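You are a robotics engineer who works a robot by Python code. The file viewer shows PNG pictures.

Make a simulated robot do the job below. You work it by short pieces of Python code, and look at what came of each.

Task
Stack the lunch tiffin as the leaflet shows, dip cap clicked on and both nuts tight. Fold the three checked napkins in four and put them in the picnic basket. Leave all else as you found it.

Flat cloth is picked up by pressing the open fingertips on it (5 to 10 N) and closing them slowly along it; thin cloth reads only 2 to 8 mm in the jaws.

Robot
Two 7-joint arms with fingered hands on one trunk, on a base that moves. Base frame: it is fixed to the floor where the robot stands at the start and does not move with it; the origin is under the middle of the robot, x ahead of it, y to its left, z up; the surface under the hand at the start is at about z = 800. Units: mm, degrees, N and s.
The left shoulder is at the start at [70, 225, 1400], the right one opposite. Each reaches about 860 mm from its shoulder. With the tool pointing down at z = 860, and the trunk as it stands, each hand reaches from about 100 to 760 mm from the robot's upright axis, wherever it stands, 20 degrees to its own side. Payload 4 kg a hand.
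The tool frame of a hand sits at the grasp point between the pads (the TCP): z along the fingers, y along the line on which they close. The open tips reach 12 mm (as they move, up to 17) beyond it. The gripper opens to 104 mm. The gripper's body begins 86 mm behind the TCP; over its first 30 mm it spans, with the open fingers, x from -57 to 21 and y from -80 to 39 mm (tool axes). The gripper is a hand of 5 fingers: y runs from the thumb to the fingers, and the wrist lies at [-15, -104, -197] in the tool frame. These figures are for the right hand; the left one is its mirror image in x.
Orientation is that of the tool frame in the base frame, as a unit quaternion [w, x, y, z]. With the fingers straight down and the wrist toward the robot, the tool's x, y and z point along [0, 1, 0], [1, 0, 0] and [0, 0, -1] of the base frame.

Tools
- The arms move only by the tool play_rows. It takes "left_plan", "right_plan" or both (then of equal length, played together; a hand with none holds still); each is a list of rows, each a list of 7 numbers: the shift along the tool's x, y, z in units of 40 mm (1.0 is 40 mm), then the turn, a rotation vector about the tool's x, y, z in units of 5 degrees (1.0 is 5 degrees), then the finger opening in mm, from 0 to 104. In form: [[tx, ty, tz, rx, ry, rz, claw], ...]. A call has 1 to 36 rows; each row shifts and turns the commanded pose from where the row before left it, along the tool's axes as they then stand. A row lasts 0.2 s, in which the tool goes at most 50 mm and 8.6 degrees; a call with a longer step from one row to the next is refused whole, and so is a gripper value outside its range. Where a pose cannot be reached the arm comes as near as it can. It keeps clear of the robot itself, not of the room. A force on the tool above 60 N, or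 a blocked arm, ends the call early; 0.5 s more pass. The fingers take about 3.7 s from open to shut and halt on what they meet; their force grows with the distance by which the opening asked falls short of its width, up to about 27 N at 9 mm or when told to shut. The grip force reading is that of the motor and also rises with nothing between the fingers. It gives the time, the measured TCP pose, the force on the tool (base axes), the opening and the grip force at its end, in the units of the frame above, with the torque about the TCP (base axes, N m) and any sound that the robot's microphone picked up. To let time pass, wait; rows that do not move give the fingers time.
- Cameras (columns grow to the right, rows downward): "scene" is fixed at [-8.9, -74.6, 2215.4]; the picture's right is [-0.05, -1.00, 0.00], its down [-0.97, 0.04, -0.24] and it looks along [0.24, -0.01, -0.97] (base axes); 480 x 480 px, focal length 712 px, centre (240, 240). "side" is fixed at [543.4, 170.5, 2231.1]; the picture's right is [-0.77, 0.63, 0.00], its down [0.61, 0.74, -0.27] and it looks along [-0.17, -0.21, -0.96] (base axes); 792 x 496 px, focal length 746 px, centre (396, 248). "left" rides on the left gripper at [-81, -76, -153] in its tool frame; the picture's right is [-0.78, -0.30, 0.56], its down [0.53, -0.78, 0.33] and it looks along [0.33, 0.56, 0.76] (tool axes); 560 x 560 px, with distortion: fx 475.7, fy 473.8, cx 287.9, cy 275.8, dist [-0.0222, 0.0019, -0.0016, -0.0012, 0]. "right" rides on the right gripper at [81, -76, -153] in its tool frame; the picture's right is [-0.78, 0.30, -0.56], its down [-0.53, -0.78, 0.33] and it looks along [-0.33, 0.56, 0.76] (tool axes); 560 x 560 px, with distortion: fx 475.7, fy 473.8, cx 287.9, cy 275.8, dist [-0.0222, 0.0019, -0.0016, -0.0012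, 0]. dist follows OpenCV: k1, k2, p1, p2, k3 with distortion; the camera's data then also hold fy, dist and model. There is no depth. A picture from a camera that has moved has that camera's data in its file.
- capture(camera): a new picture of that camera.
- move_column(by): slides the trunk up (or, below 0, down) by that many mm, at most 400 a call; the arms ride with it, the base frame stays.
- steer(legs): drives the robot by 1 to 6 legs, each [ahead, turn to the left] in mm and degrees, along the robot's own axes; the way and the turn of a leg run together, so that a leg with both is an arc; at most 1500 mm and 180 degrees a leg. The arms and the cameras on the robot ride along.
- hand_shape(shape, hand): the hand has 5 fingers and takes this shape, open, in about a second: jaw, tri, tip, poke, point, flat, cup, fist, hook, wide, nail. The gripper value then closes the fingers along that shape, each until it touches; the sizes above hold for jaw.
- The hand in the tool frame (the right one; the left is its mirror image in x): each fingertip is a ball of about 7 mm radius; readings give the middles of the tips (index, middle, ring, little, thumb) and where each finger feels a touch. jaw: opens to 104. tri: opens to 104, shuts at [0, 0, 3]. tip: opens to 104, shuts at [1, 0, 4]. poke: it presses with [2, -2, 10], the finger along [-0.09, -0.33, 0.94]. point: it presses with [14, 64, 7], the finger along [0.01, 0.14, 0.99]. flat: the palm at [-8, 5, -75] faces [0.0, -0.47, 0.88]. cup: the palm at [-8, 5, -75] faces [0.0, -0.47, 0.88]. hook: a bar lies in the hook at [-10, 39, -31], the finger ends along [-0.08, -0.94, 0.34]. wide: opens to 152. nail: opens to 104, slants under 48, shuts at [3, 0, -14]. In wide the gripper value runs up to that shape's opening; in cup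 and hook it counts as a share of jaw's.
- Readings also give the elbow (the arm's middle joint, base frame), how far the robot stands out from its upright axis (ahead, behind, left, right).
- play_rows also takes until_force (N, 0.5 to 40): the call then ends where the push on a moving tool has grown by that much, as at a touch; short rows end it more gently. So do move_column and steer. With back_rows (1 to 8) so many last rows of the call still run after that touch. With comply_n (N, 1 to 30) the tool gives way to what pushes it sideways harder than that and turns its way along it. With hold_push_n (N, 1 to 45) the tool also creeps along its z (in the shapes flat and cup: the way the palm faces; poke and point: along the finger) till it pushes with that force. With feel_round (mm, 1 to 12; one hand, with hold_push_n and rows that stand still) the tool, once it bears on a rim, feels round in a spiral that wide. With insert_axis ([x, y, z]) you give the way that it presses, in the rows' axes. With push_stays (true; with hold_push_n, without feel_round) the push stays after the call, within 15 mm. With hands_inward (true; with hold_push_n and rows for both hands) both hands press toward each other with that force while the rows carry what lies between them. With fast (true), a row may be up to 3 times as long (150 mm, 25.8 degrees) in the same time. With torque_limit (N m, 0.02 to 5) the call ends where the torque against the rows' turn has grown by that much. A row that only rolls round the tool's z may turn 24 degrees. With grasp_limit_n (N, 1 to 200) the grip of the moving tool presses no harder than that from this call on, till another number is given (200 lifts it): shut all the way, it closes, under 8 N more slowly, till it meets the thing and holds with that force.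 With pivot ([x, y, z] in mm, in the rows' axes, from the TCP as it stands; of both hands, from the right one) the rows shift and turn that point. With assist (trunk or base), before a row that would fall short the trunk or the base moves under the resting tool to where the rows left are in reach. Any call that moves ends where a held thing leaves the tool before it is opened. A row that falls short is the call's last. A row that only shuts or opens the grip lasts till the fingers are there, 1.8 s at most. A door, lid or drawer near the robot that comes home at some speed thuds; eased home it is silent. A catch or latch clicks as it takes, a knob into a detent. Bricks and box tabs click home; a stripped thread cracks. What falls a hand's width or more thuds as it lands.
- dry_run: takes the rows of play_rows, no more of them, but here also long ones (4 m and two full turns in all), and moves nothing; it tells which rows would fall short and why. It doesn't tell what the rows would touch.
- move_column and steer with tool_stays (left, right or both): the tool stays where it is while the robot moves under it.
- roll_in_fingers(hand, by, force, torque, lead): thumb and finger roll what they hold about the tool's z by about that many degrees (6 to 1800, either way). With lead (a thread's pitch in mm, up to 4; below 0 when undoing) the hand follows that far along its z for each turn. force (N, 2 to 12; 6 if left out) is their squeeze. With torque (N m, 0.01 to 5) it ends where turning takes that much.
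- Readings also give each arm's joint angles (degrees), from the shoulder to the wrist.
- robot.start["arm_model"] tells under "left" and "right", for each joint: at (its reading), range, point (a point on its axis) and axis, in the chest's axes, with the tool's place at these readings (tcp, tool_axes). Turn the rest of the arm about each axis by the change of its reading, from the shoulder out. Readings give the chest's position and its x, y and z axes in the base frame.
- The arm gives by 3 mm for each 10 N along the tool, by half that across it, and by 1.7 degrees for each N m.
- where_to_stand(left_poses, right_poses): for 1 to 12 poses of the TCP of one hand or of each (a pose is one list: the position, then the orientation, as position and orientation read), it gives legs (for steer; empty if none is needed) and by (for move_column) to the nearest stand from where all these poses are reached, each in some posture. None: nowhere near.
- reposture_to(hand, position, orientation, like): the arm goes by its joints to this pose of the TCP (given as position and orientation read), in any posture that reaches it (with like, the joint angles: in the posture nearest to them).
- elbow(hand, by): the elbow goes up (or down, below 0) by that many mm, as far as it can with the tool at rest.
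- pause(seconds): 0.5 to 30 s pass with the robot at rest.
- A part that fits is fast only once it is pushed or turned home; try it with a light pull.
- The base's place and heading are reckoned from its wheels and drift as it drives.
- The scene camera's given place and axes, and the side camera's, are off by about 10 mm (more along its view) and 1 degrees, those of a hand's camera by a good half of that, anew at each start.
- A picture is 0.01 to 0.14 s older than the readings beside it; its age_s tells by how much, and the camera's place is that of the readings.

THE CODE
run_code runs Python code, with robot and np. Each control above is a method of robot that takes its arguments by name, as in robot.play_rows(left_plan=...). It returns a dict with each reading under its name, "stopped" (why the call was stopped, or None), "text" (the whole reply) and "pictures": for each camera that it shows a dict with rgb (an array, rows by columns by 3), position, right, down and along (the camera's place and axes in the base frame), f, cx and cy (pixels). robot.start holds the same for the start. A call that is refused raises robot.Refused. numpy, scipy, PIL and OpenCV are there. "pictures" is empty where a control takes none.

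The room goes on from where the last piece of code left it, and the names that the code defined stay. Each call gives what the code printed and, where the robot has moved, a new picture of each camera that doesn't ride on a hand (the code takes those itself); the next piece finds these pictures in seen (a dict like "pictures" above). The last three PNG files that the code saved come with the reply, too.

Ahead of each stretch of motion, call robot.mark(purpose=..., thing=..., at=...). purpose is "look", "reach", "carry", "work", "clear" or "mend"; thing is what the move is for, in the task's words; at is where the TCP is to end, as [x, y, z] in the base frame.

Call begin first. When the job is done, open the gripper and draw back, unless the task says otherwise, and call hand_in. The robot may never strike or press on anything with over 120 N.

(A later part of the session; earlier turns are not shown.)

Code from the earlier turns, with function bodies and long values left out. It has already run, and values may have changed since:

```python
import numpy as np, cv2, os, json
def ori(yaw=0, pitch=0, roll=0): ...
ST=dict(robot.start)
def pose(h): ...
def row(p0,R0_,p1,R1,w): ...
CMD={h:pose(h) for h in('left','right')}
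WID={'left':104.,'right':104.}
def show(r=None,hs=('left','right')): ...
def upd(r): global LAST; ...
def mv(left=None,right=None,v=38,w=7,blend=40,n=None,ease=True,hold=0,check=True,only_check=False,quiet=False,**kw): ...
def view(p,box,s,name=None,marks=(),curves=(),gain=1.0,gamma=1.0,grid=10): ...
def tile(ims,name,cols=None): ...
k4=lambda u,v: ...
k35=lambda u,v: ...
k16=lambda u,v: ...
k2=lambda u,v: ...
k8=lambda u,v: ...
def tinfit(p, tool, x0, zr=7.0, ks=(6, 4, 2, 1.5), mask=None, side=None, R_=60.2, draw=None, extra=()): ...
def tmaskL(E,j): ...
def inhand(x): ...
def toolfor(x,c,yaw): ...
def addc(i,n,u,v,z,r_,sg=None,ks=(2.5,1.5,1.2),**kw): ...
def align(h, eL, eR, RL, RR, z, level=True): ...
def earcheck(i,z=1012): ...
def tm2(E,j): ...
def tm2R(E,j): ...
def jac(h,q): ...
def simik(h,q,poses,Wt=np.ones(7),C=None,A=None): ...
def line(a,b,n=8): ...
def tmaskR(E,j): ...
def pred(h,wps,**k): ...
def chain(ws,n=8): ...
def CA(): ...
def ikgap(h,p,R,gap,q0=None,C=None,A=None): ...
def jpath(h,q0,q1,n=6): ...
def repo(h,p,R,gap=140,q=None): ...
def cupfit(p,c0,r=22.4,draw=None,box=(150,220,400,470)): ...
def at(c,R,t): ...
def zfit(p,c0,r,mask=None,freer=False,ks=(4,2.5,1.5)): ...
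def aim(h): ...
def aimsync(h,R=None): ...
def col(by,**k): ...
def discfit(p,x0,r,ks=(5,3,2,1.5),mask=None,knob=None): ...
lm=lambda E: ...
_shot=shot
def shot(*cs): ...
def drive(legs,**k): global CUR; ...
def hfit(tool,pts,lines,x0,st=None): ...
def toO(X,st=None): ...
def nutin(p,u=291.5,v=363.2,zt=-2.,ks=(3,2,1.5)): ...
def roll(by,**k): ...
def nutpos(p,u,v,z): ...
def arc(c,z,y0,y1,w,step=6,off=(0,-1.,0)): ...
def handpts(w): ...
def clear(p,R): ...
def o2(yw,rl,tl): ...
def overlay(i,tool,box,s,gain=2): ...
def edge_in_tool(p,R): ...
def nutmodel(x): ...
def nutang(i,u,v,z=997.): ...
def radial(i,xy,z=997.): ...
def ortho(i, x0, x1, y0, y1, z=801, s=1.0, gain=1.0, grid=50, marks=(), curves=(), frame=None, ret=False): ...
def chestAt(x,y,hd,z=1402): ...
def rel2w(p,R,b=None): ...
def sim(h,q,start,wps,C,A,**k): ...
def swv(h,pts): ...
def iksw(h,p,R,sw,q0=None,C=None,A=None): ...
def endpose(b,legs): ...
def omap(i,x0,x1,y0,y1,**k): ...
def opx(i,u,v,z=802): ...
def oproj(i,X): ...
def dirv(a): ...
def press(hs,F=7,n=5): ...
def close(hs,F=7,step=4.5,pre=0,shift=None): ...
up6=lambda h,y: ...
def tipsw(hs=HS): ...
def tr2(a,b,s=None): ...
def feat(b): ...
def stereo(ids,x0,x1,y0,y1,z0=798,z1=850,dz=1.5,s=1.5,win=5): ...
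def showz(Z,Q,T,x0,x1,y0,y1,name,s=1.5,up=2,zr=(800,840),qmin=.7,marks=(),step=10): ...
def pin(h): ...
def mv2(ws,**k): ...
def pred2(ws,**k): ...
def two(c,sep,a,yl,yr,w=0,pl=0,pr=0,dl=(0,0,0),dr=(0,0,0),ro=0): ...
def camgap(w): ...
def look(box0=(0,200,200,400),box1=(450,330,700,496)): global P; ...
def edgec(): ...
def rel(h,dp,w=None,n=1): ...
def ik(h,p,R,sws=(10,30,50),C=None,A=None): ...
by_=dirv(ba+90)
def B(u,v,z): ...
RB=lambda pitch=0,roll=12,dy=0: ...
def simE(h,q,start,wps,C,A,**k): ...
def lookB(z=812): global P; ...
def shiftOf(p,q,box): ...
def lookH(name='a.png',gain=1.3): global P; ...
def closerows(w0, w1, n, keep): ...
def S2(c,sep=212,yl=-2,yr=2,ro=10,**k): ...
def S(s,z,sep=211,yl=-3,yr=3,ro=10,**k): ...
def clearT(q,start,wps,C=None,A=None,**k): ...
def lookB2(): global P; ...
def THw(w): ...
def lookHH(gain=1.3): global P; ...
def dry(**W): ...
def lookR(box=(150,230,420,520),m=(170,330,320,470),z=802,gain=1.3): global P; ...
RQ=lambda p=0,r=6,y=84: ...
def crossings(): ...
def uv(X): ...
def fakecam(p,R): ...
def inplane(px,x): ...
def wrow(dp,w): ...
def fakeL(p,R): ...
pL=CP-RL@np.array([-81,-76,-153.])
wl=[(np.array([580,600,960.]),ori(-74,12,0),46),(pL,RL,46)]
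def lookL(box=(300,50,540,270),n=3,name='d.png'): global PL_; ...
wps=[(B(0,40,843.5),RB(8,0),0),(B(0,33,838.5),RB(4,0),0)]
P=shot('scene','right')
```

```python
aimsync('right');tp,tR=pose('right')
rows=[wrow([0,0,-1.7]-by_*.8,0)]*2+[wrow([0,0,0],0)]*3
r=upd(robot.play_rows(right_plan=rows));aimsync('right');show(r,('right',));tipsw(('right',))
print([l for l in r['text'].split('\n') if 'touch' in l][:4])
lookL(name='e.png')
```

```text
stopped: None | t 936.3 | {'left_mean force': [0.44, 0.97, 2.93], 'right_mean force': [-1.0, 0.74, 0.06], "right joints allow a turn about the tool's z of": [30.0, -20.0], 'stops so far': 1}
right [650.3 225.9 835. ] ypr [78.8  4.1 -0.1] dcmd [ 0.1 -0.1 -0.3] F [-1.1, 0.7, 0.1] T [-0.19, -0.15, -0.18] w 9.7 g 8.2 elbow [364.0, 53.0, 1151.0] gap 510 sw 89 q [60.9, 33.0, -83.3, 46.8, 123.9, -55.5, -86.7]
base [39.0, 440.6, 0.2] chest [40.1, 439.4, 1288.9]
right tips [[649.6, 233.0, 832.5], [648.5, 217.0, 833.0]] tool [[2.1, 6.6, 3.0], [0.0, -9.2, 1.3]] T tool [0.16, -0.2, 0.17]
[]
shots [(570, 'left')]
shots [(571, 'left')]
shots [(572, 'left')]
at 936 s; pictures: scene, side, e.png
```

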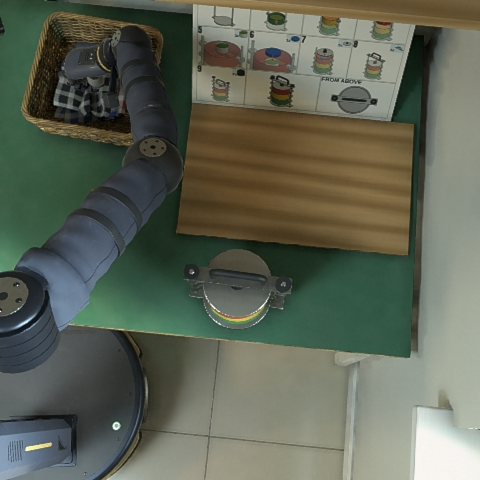

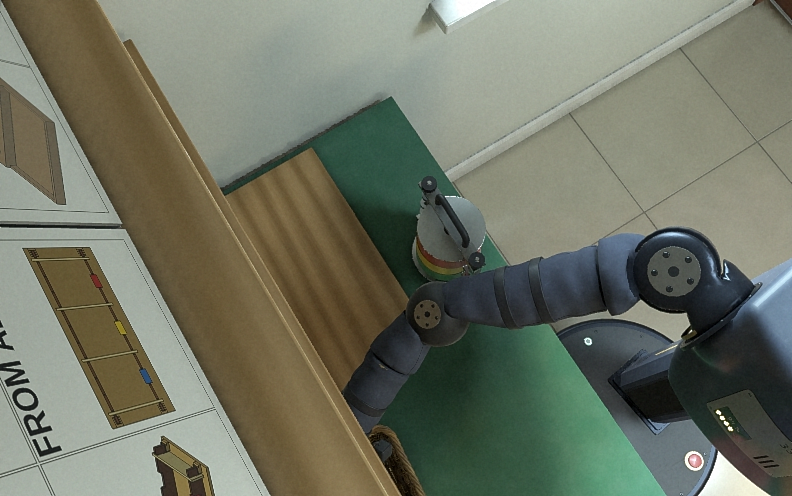

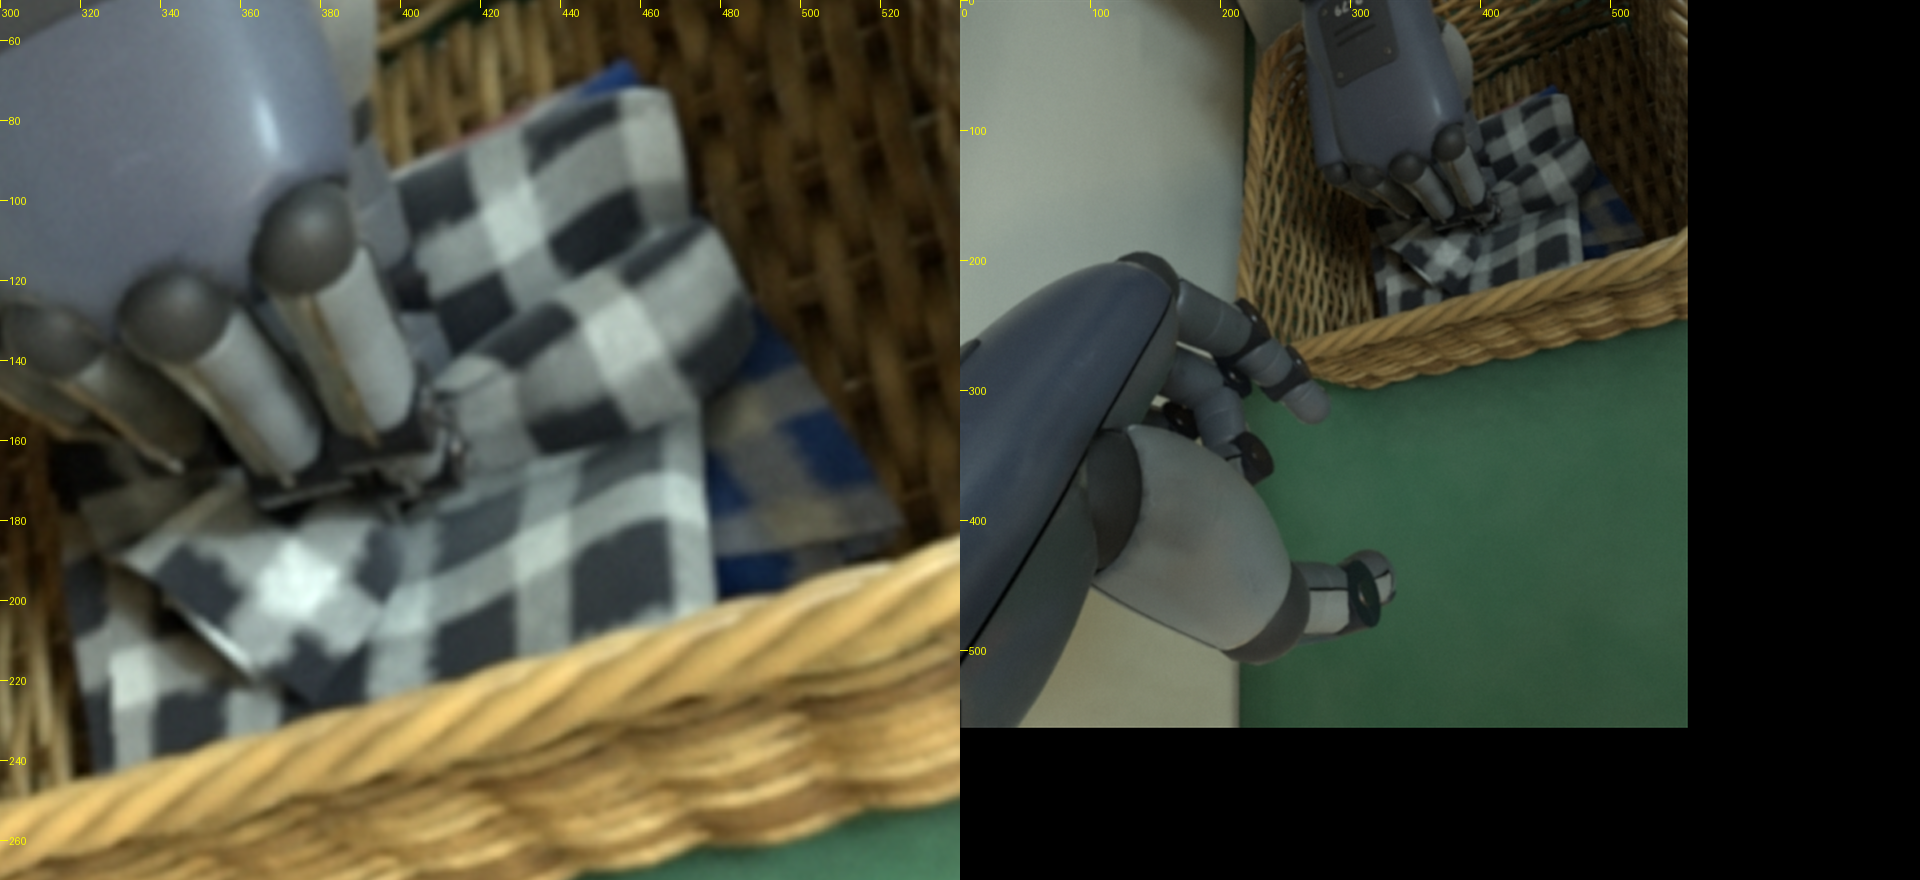

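```python
aimsync('right');tp,tR=pose('right')
TH0=tp+tR@np.array(ST['right_fingertips'][4]);print(uv(TH0))
def openrows(ws,pitches,dth=(0,0,0)):
    p,R=CMD['right'];rows=[];n=len(ws)
    for k,(w,pt) in enumerate(zip(ws,pitches)):
        R1=RB(pt,0);p1=at(TH0+np.array(dth)*(k+1)/n,R1,THw(w));rows.append(row(p,R,p1,R1,float(w)));p,R=p1,R1
    return rows,(p,R)
rows,end=openrows([9,13,17,21,25,29,29],[3.5,3,2.5,2,1.5,1,1],(0,0,-.8))
rows[0][6]=12.;rows[1][6]=15.;rows[2][6]=18.5
robot.mark(purpose='mend',thing='black checked napkin',at=B(0,55,835).round().tolist())
r=upd(robot.play_rows(right_plan=rows,grasp_limit_n=200));WID['right']=29;aimsync('right');show(r,('right',));tipsw(('right',))
tp,tR=pose('right');print([uv(tp+tR@np.array(ST['right_fingertips'][k])) for k in(0,4)])
lookL(name='e.png')
P=shot('scene','right')
tile([view(P[1],(40,170,420,550),2.4,grid=20,gain=1.6),view(P[0],(35,35,135,125),9,grid=10,gain=1.3)],'d.png')
```

```text
[0.1, 22.5, 833.0]
stopped: None | t 937.8 | {"right joints allow a turn about the tool's z of": [30.0, -20.0], 'stops so far': 1}
right [653.3 237.9 835.1] ypr [78.7  0.9  0.3] dcmd [ 0.3 -0.1 -0.4] F [1.9, 1.5, -0.8] T [-0.24, 0.25, 0.16] w 28.7 g 0.0 elbow [370.0, 59.0, 1156.0] gap 517 sw 90 q [62.5, 31.7, -85.7, 48.4, 120.3, -53.8, -81.9]
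base [39.0, 440.6, 0.2] chest [40.2, 439.6, 1288.9]
right tips [[657.6, 258.2, 831.6], [648.9, 215.9, 832.0]] tool [[-0.2, 20.7, 3.8], [0.0, -22.5, 2.7]] T tool [0.28, 0.2, -0.16]
[[0.7, 64.7, 831.6], [0.7, 21.4, 832.0]]
shots [(573, 'left')]
shots [(574, 'left')]
shots [(575, 'left')]
shots [(576, 'scene'), (577, 'right')]
at 938 s; pictures: scene, side, e.png, d.png
```

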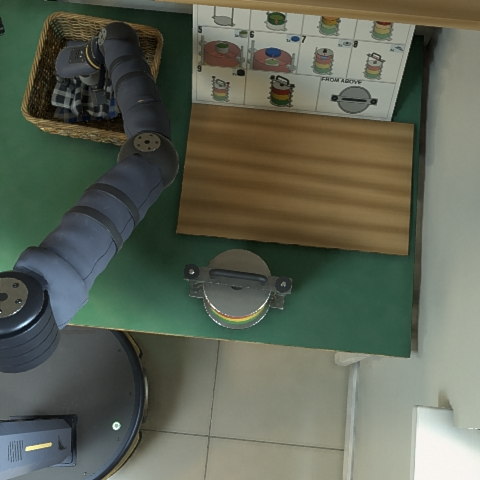

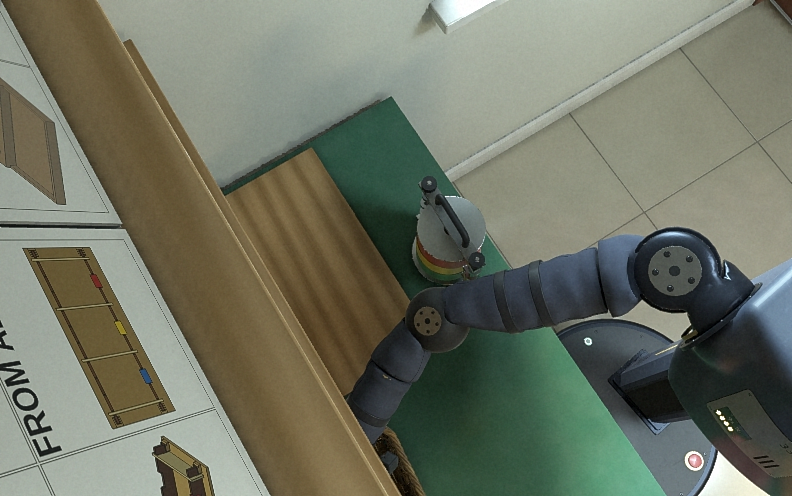

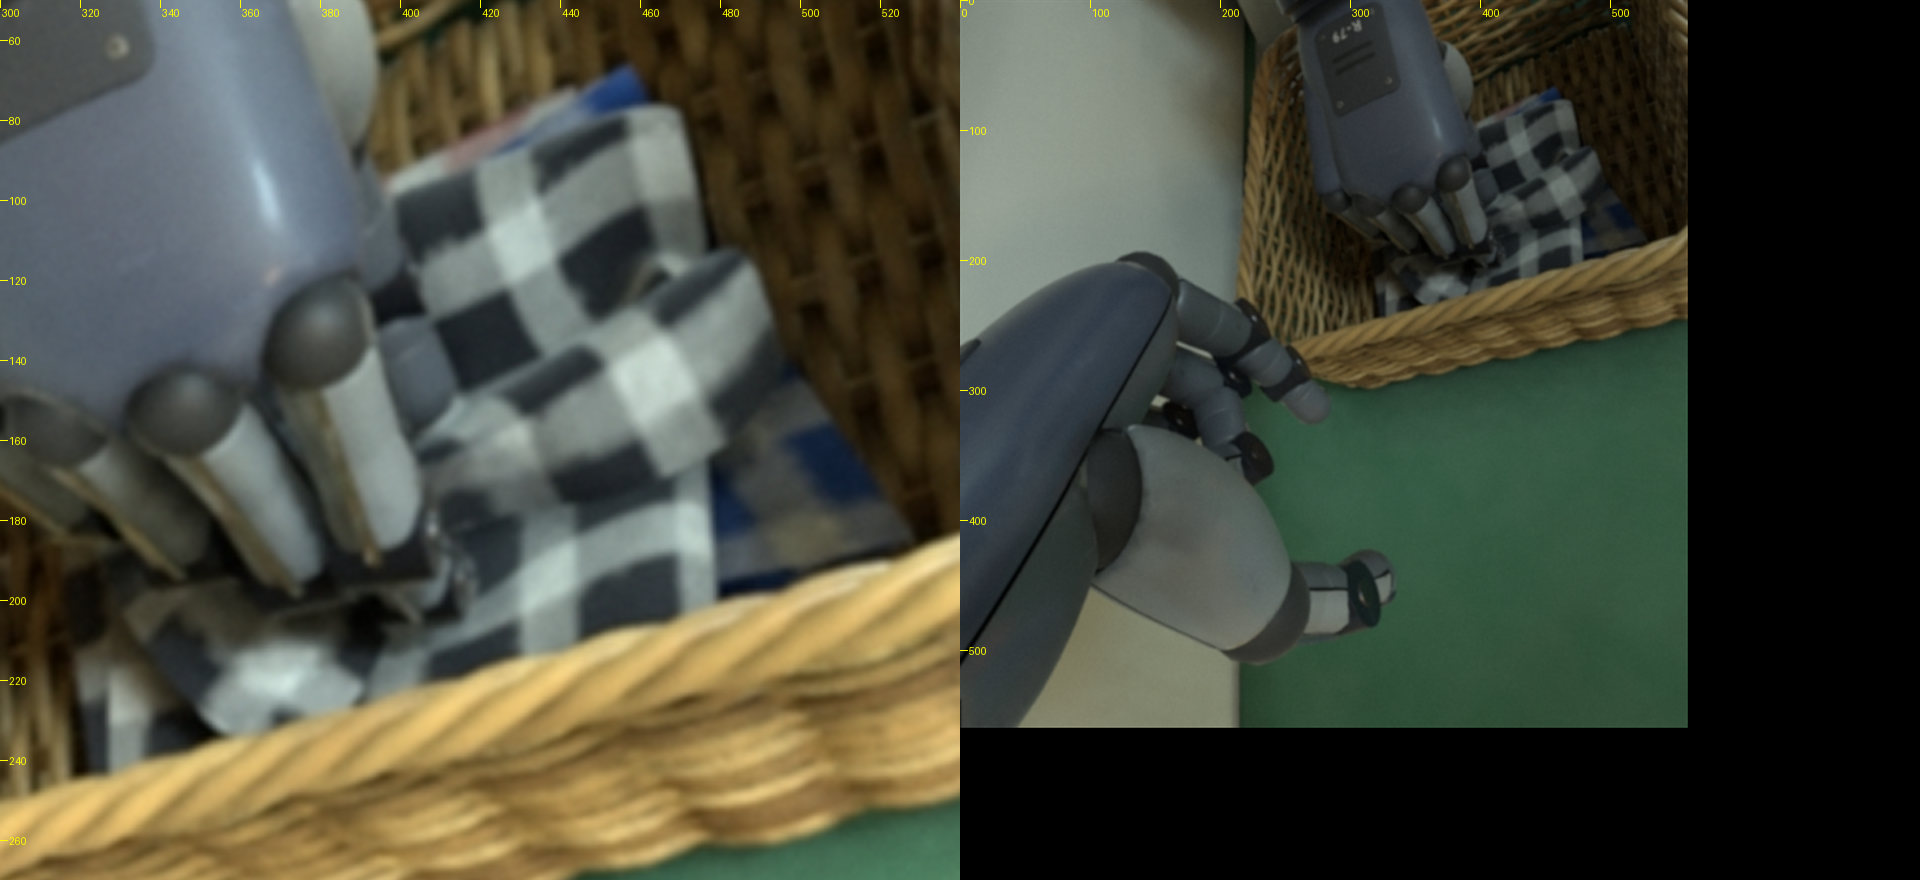

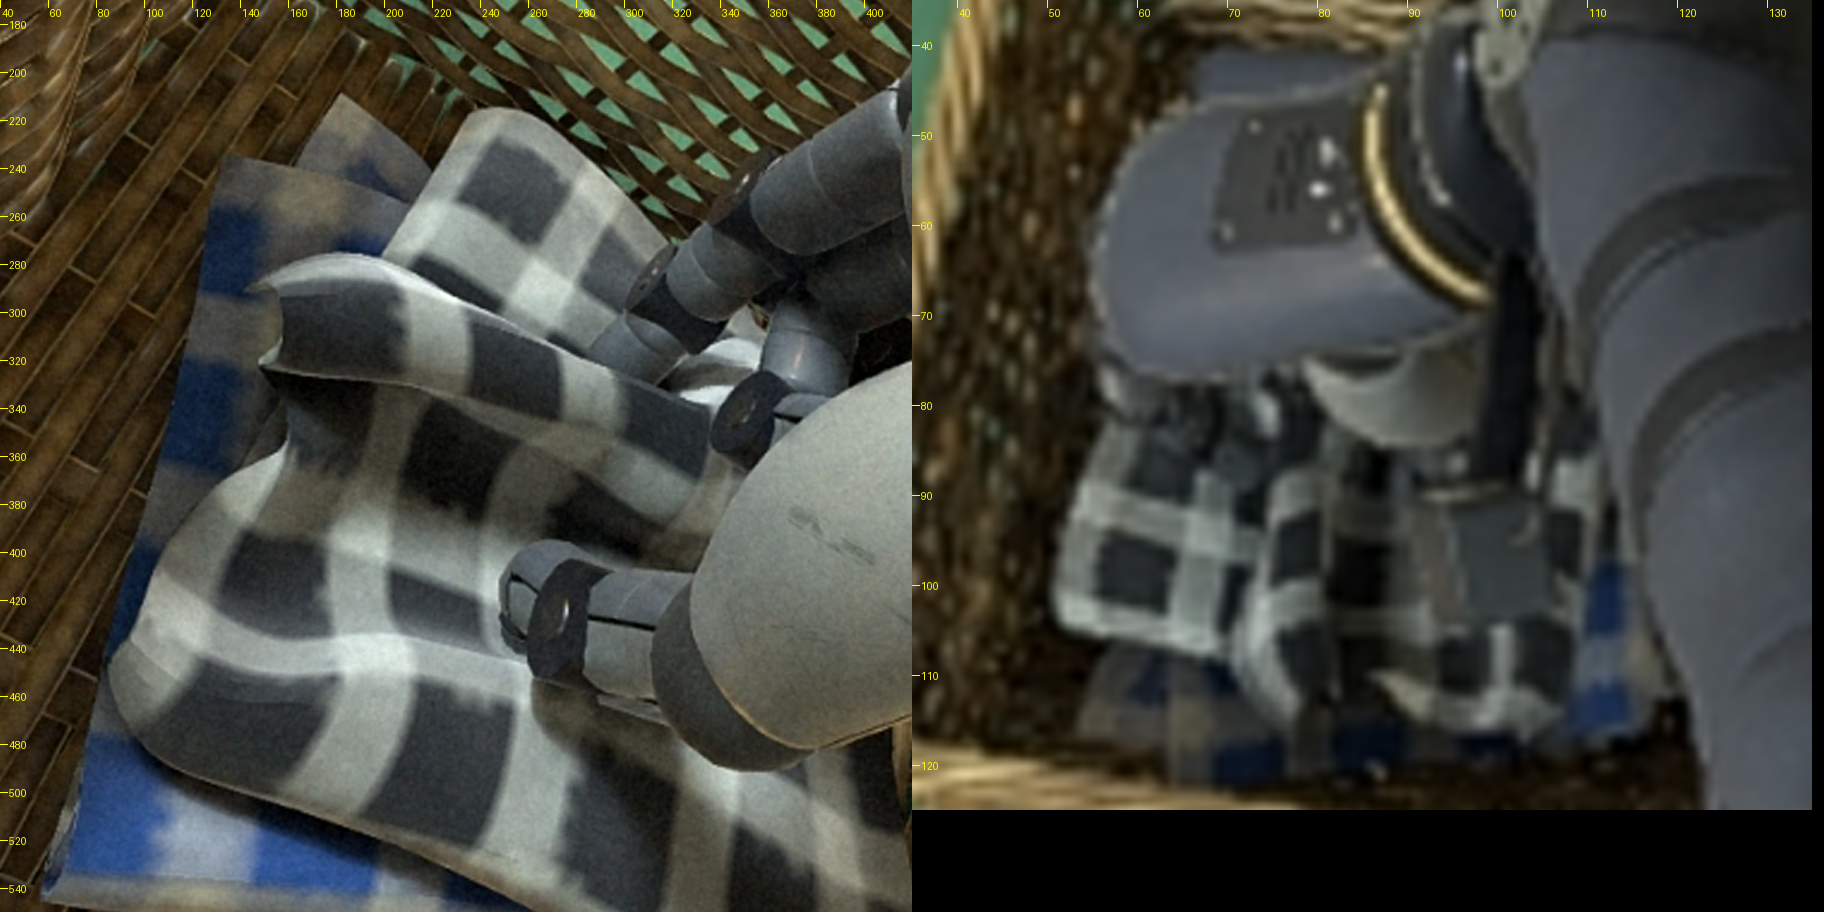

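```python
def twotip(I,T):
    I=B(*I);T=B(*T);d=I-T;L=np.linalg.norm(d);w=L-15.3
    R=ori(np.degrees(np.arctan2(d[1],d[0])),np.degrees(np.arcsin((d[2]+.8)/L)),0)
    return at(T,R,np.array([0,-(L/2+.3),2.9])),R,w
def tiprows(path):
    p,R=CMD['right'];rows=[]
    for I,T in path:
        p1,R1,w=twotip(I,T);rows.append(row(p,R,p1,R1,float(w)));p,R=p1,R1
    return rows
aimsync('right')
path=[((0,65,837),(.7,21.4,832)),((-2,65,842),(.7,21,832)),((-5,63,846),(.7,20,832)),((-7,58,846),(.7,18,832)),((-8,52,842),(.7,15,831.5)),((-8,46,837),(.7,12.5,831)),((-8,41,832),(.7,11,830.5)),((-8,40,829.5),(.7,11,830))]
rows=tiprows(path+[path[-1]]*3);print(np.round(rows,2))
d=robot.dry_run(right_plan=rows);print(d['text'])
```

```text
[[-0.  -0.  -0.1 -1.3  0.1 -0.1 28.6]
 [ 0.  -0.  -0.1 -1.2  0.1 -0.5 29.9]
 [ 0.  -0.  -0.1 -1.   0.2 -0.8 30.3]
 [ 0.  -0.1 -0.  -0.2  0.2 -0.6 27.8]
 [ 0.  -0.1  0.   0.7  0.1 -0.4 24.1]
 [ 0.  -0.1  0.   1.1  0.1 -0.3 19.8]
 [ 0.  -0.1  0.1  1.4  0.  -0.3 16. ]
 [ 0.  -0.   0.   0.7  0.  -0.1 15. ]
 [ 0.   0.   0.   0.   0.   0.  15. ]
 [ 0.   0.   0.   0.   0.   0.  15. ]
 [ 0.   0.   0.   0.   0.   0.  15. ]]
every row is in reach
right fingertips at the last pose, as now bent (base frame): [[643.0, 242.0, 829.0], [655.0, 218.0, 880.0], [671.0, 216.0, 888.0], [682.0, 216.0, 895.0], [647.0, 199.0, 830.0]]
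at 938 s; pictures: scene, side
```

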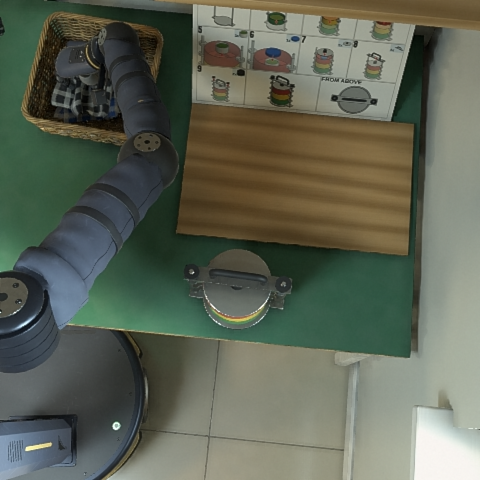

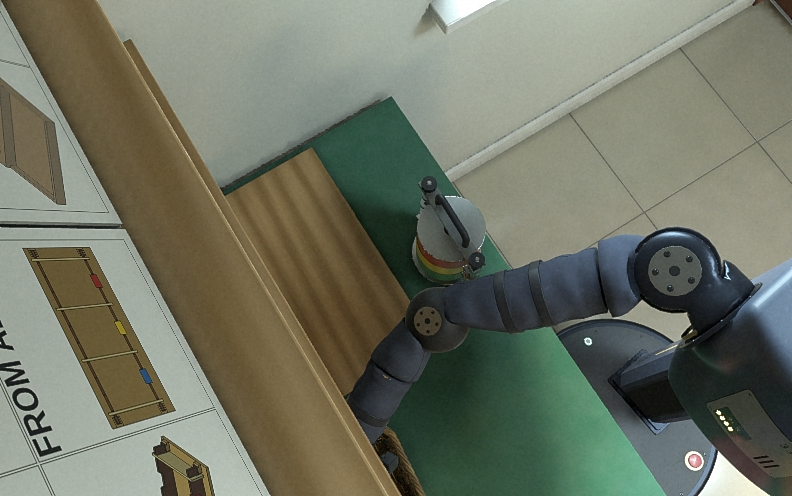

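```python
aimsync('right');rows=tiprows(path+[path[-1]]*3)
robot.mark(purpose='mend',thing='black checked napkin',at=B(-4,25,833).round().tolist())
r=upd(robot.play_rows(right_plan=rows));WID['right']=15;aimsync('right');show(r,('right',));tipsw(('right',))
tp,tR=pose('right');print([uv(tp+tR@np.array(ST['right_fingertips'][k])) for k in(0,4)])
lookL(name='e.png')
P=shot('scene','right')
tile([view(P[1],(40,170,420,550),2.4,grid=20,gain=1.6),view(P[0],(35,35,135,125),9,grid=10,gain=1.3)],'d.png')
```

```text
stopped: None | t 940.6 | {'left_mean force': [-0.09, 1.5, 1.59], 'right_mean force': [0.4, -0.78, -1.02], "right joints allow a turn about the tool's z of": [50.0, -10.0], 'stops so far': 1}
right [645.5 220.7 833.3] ypr [94.8  0.6  0. ] dcmd [-0.  -1.1  0.7] F [0.5, -1.0, -1.1] T [0.14, 0.18, -0.05] w 9.7 g 2.1 elbow [386.0, 90.0, 1154.9] gap 550 sw 90 q [63.8, 25.8, -85.4, 34.2, 122.8, -69.1, -101.4]
base [39.0, 440.6, 0.2] chest [40.2, 439.4, 1288.7]
right tips [[644.2, 228.1, 830.4], [646.5, 211.6, 831.8]] tool [[0.7, 7.5, 3.0], [-0.2, -9.2, 1.4]] T tool [-0.15, 0.17, 0.05]
[[-6.4, 32.5, 830.4], [-0.9, 16.7, 831.8]]
shots [(578, 'left')]
shots [(579, 'left')]
shots [(580, 'left')]
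shots [(581, 'scene'), (582, 'right')]
at 941 s; pictures: scene, side, e.png, d.png
```

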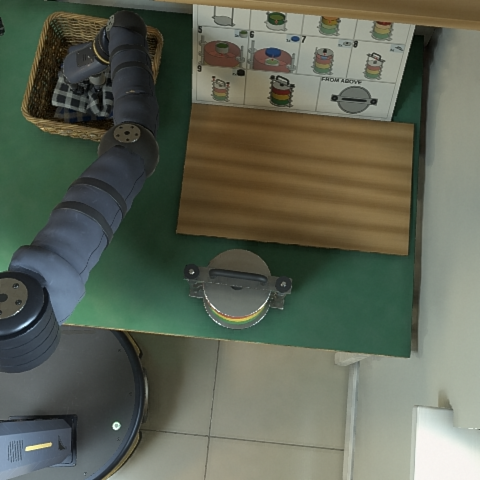

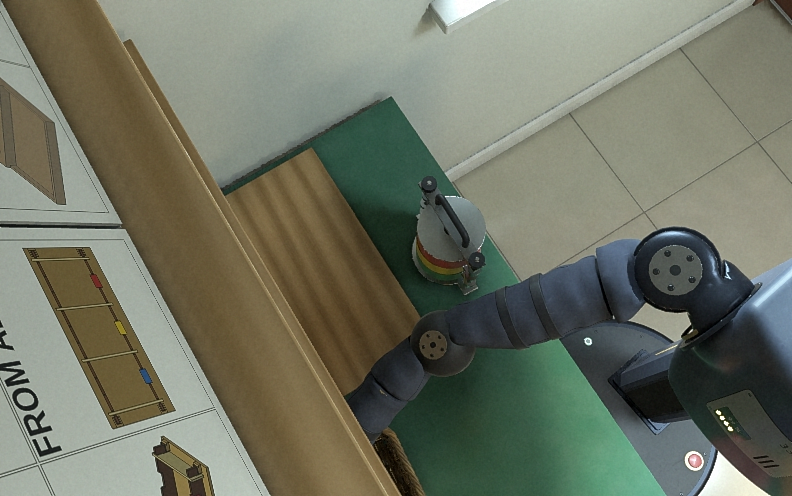

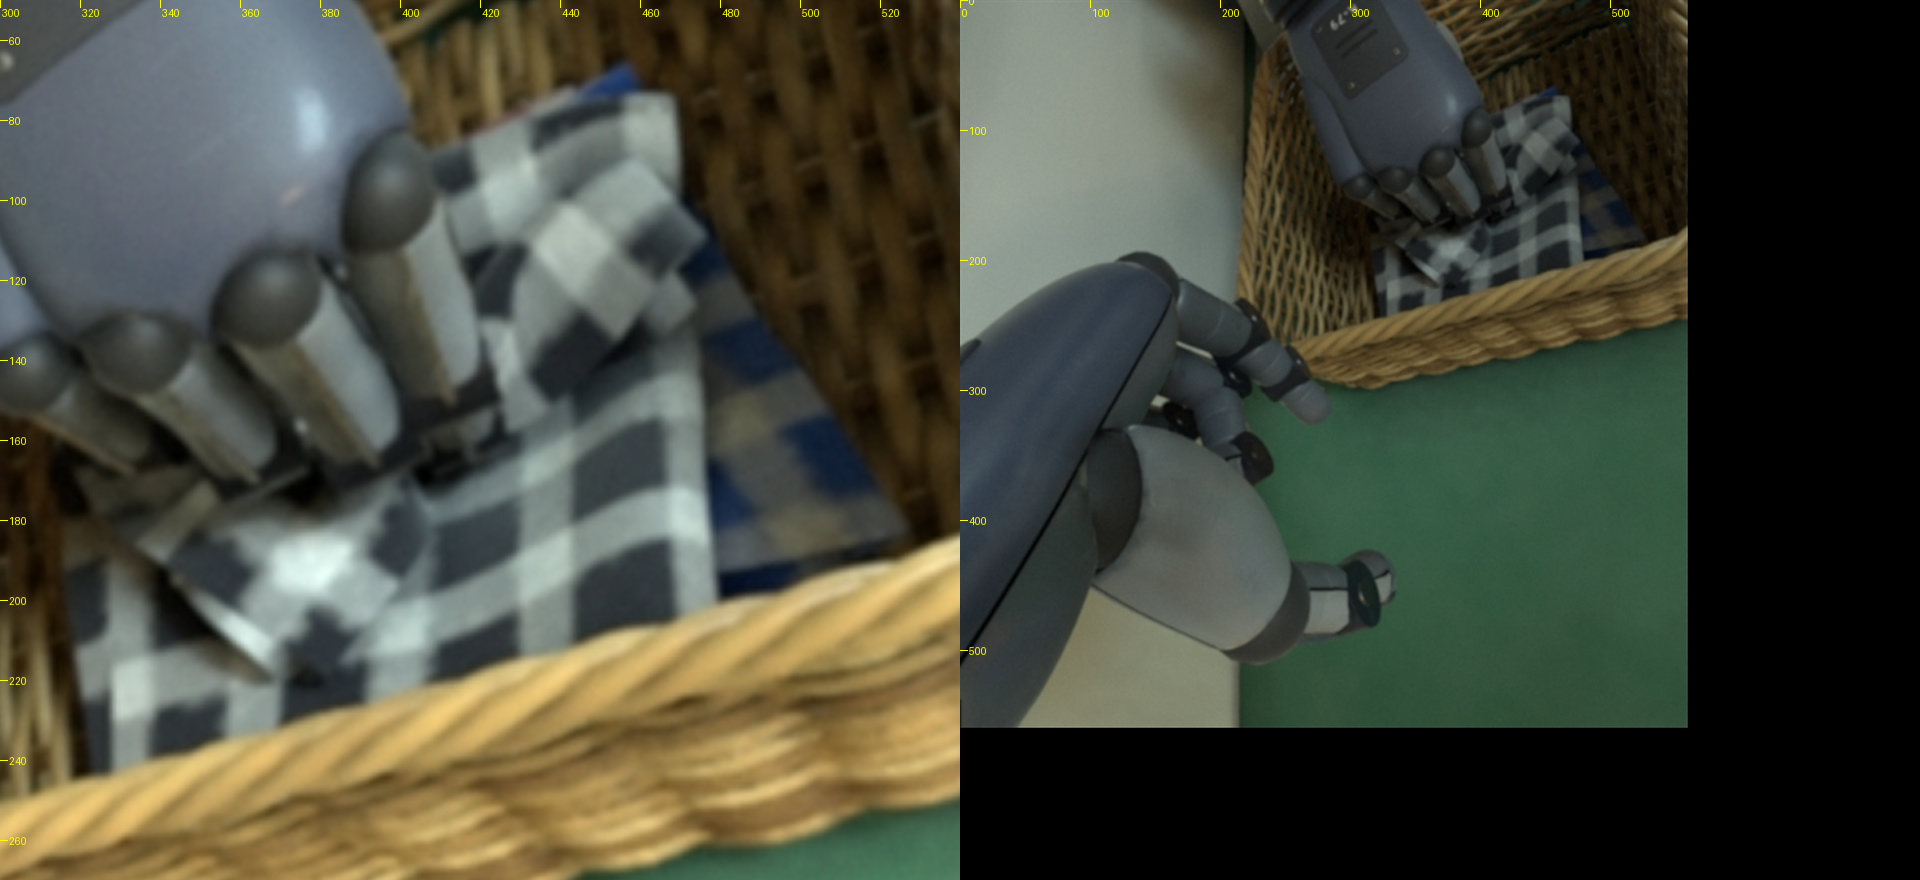

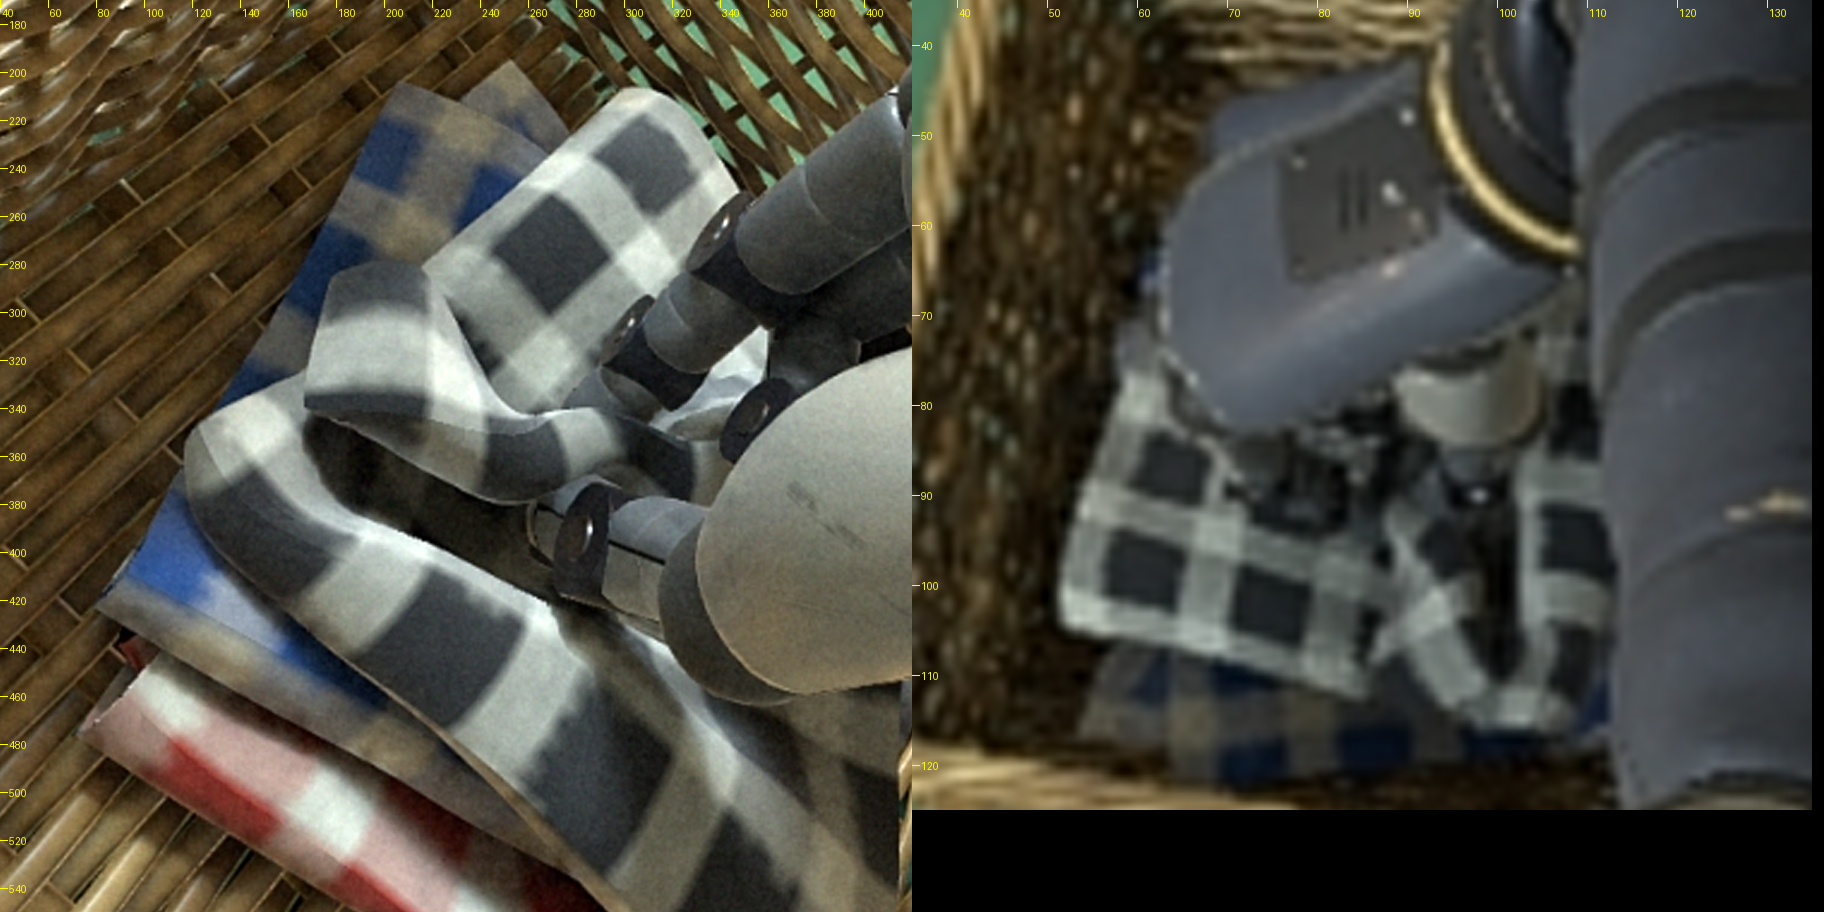

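```python
aimsync('right');tp,tR=pose('right')
robot.mark(purpose='mend',thing='black checked napkin',at=B(-4,38,892).round().tolist())
r=upd(robot.play_rows(right_plan=[wrow([0,0,0],w) for w in(5,0,0)],grasp_limit_n=10));WID['right']=0;aimsync('right');show(r,('right',))
assert ST['right_grip_force']>4 and ST['right_width']>3
wps=[(B(-4,26,856),RB(8,0,10),0),(B(-4,30,882),RB(22,0,3),0),(B(-4,38,891),RB(35,0),0)]
mv(right=wps,v=8,w=5,blend=8,only_check=True)
r=mv(right=wps,v=8,w=5,blend=8,hold=2,until_force=12)
lookL(box=(300,30,540,250),name='e.png')
P=shot('scene','right')
tile([view(P[1],(40,170,420,550),2.4,grid=20,gain=1.6),view(P[0],(35,35,135,125),9,grid=10,gain=1.3)],'d.png')
```

```text
stopped: None | t 942.1 | {'left_mean force': [-0.11, 1.51, 1.59], 'right_mean force': [0.47, -1.01, -1.13], "right joints allow a turn about the tool's z of": [50.0, -10.0], 'stops so far': 1}
right [645.4 221.  833.4] ypr [94.8  0.6  0. ] dcmd [-0.2 -0.4  0.2] F [0.4, -1.0, -1.1] T [0.15, 0.17, -0.06] w 4.8 g 9.8 elbow [386.0, 90.0, 1154.9] gap 550 sw 90 q [63.8, 25.8, -85.4, 34.2, 122.8, -69.1, -101.4]
base [39.0, 440.6, 0.2] chest [40.1, 439.5, 1288.7]
11 rows every row is in reach
right fingertips at the last pose, as now bent (base frame): [[648.0, 241.0, 892.0], [649.0, 197.0, 936.0], [664.0, 188.0, 941.0], [675.0, 182.0, 944.0], [646.0, 228.0, 885.0]]
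stopped: None | t 945.4 | {'left_mean force': [-0.28, 0.98, 0.71], 'right_mean force': [-0.16, 1.24, -0.92], "right joints allow a turn about the tool's z of": [70.0, -10.0], 'stops so far': 1}
right [648.2 232.7 890.4] ypr [78.7 34.7 -0.3] dcmd [ 0.5 -0.3 -0.6] F [0.0, 0.9, -1.6] T [0.09, -0.09, -0.11] w 4.8 g 10.2 elbow [338.1, 51.0, 1114.0] gap 505 sw 72 q [50.4, 32.9, -58.8, 37.5, 140.7, -72.9, -107.0]
base [39.0, 440.6, 0.2] chest [40.2, 439.6, 1288.5]
shots [(583, 'left')]
shots [(584, 'left')]
shots [(585, 'left')]
shots [(586, 'scene'), (587, 'right')]
at 946 s; pictures: scene, side, e.png, d.png
```

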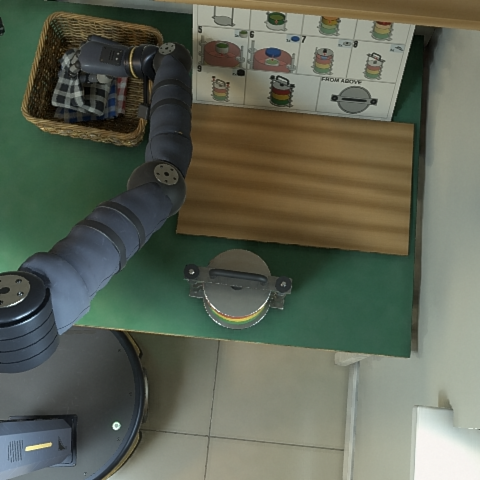

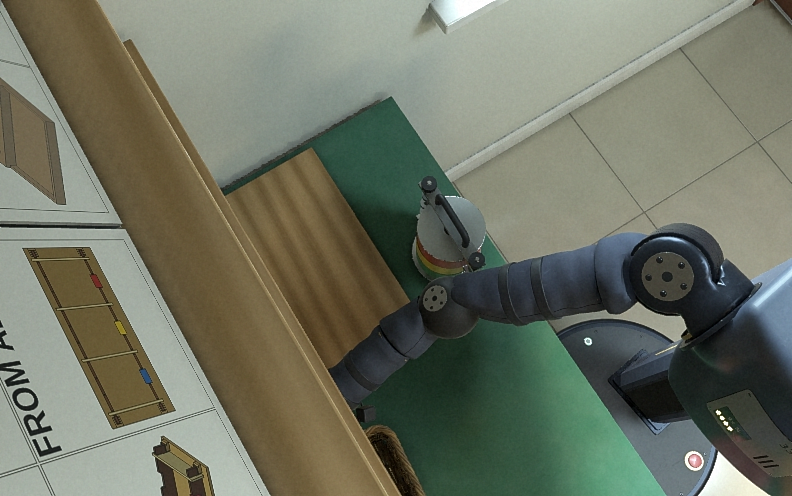

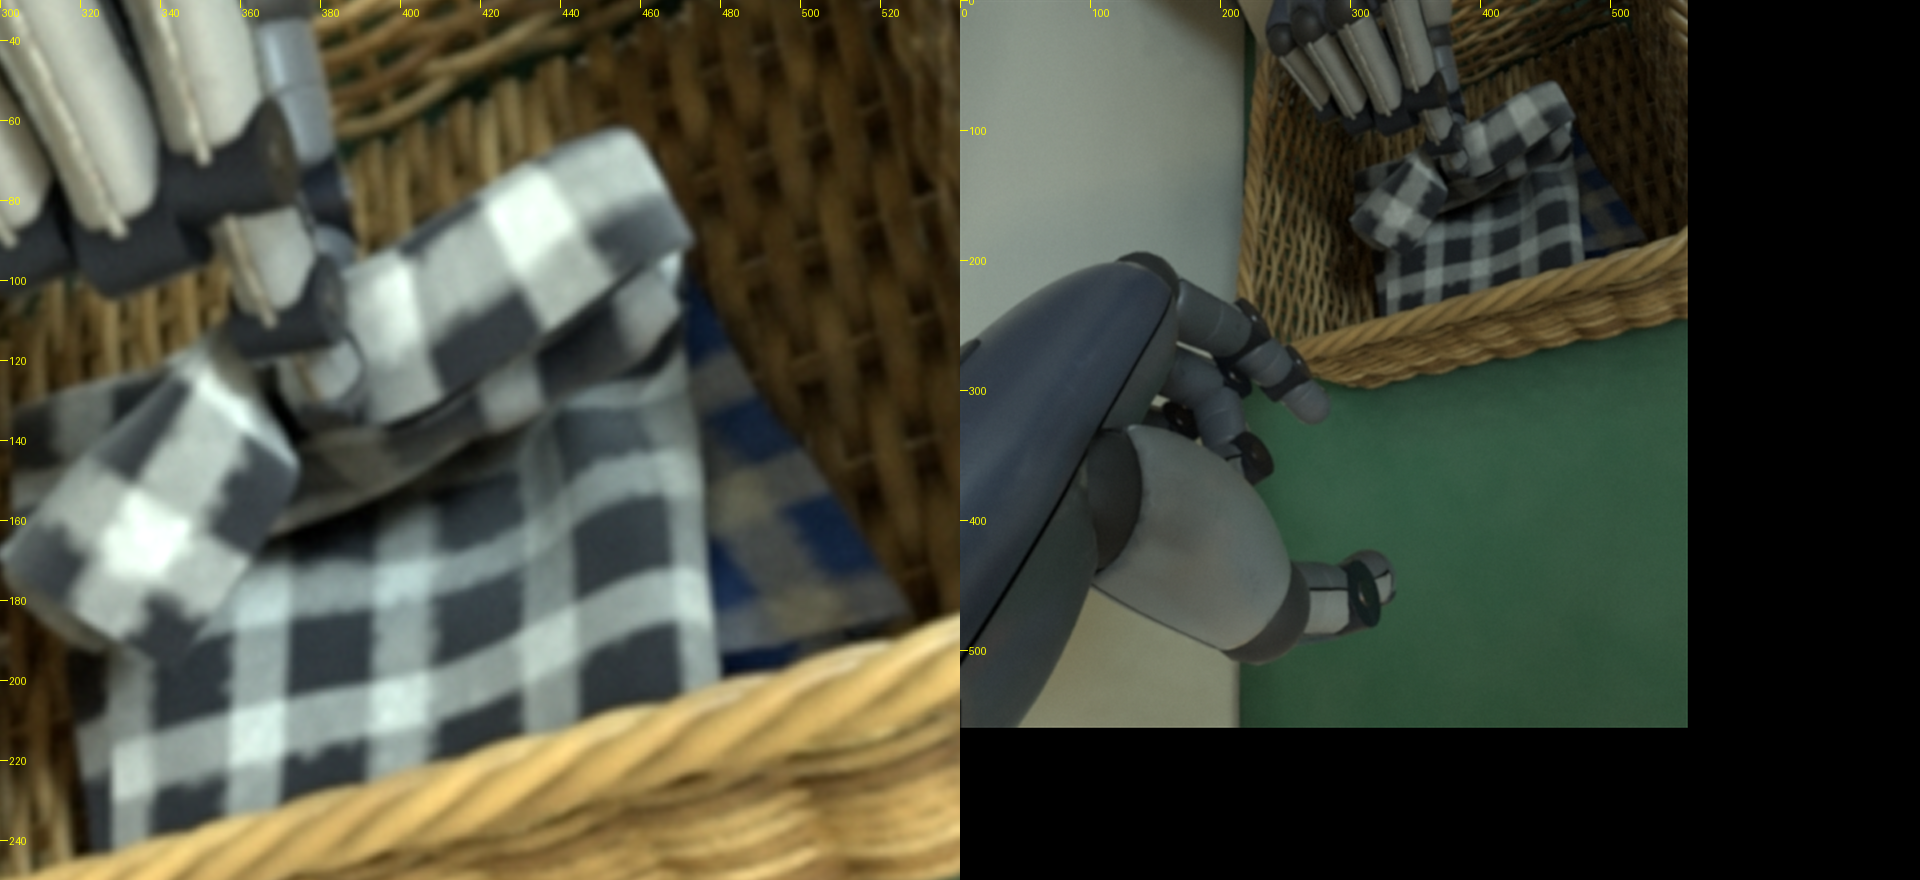

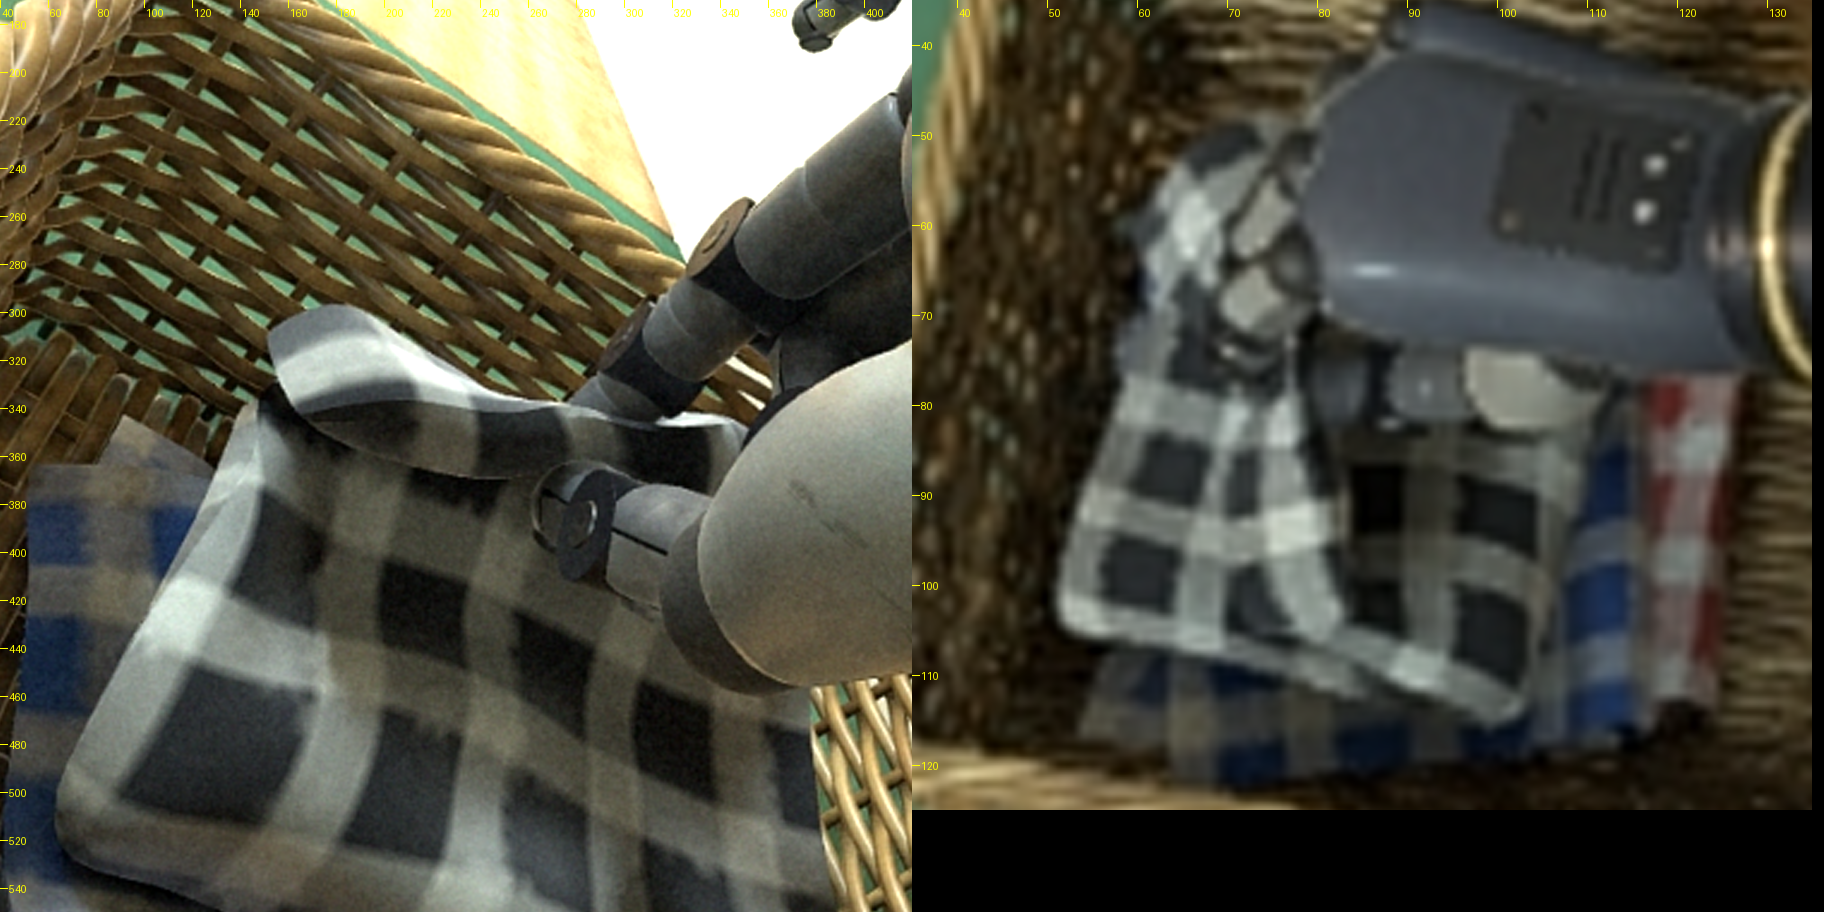

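```python
aimsync('right')
robot.mark(purpose='clear',thing='black checked napkin',at=B(-4,50,899).round().tolist())
rows=[];w0=10.
for w in [20,26,32,38,38,38]:
    rows.append([0,(w-w0)/2/40,0,0,0,0,float(w)]);w0=w
r=upd(robot.play_rows(right_plan=rows,grasp_limit_n=200));WID['right']=38;aimsync('right');show(r,('right',));tipsw(('right',))
lookL(box=(300,50,540,270),name='e.png')
P=shot('scene','right')
tile([view(P[1],(0,180,380,560),2.4,grid=20,gain=1.6),view(P[0],(35,35,135,125),9,grid=10,gain=1.3)],'d.png')
```

```text
stopped: None | t 947.0 | {'left_mean force': [-0.29, 0.97, 0.7], 'right_mean force': [0.28, -0.63, -3.01], "right joints allow a turn about the tool's z of": [60.0, -20.0], 'stops so far': 1}
right [650.3 244.1 899.1] ypr [78.7 34.7 -0.3] dcmd [0.3 0.1 0.3] F [0.2, -0.7, -3.1] T [0.57, 0.04, -0.03] w 37.8 g 0.1 elbow [337.0, 48.0, 1115.0] gap 502 sw 72 q [50.3, 33.5, -58.7, 41.1, 140.1, -70.6, -104.8]
base [39.0, 440.6, 0.2] chest [40.1, 439.4, 1288.5]
right tips [[654.4, 267.3, 910.9], [646.0, 224.4, 881.4]] tool [[0.6, 26.1, 3.7], [0.2, -26.7, 3.1]] T tool [-0.55, 0.11, 0.11]
shots [(588, 'left')]
shots [(589, 'left')]
shots [(590, 'left')]
shots [(591, 'scene'), (592, 'right')]
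at 947 s; pictures: scene, side, e.png, d.png
```

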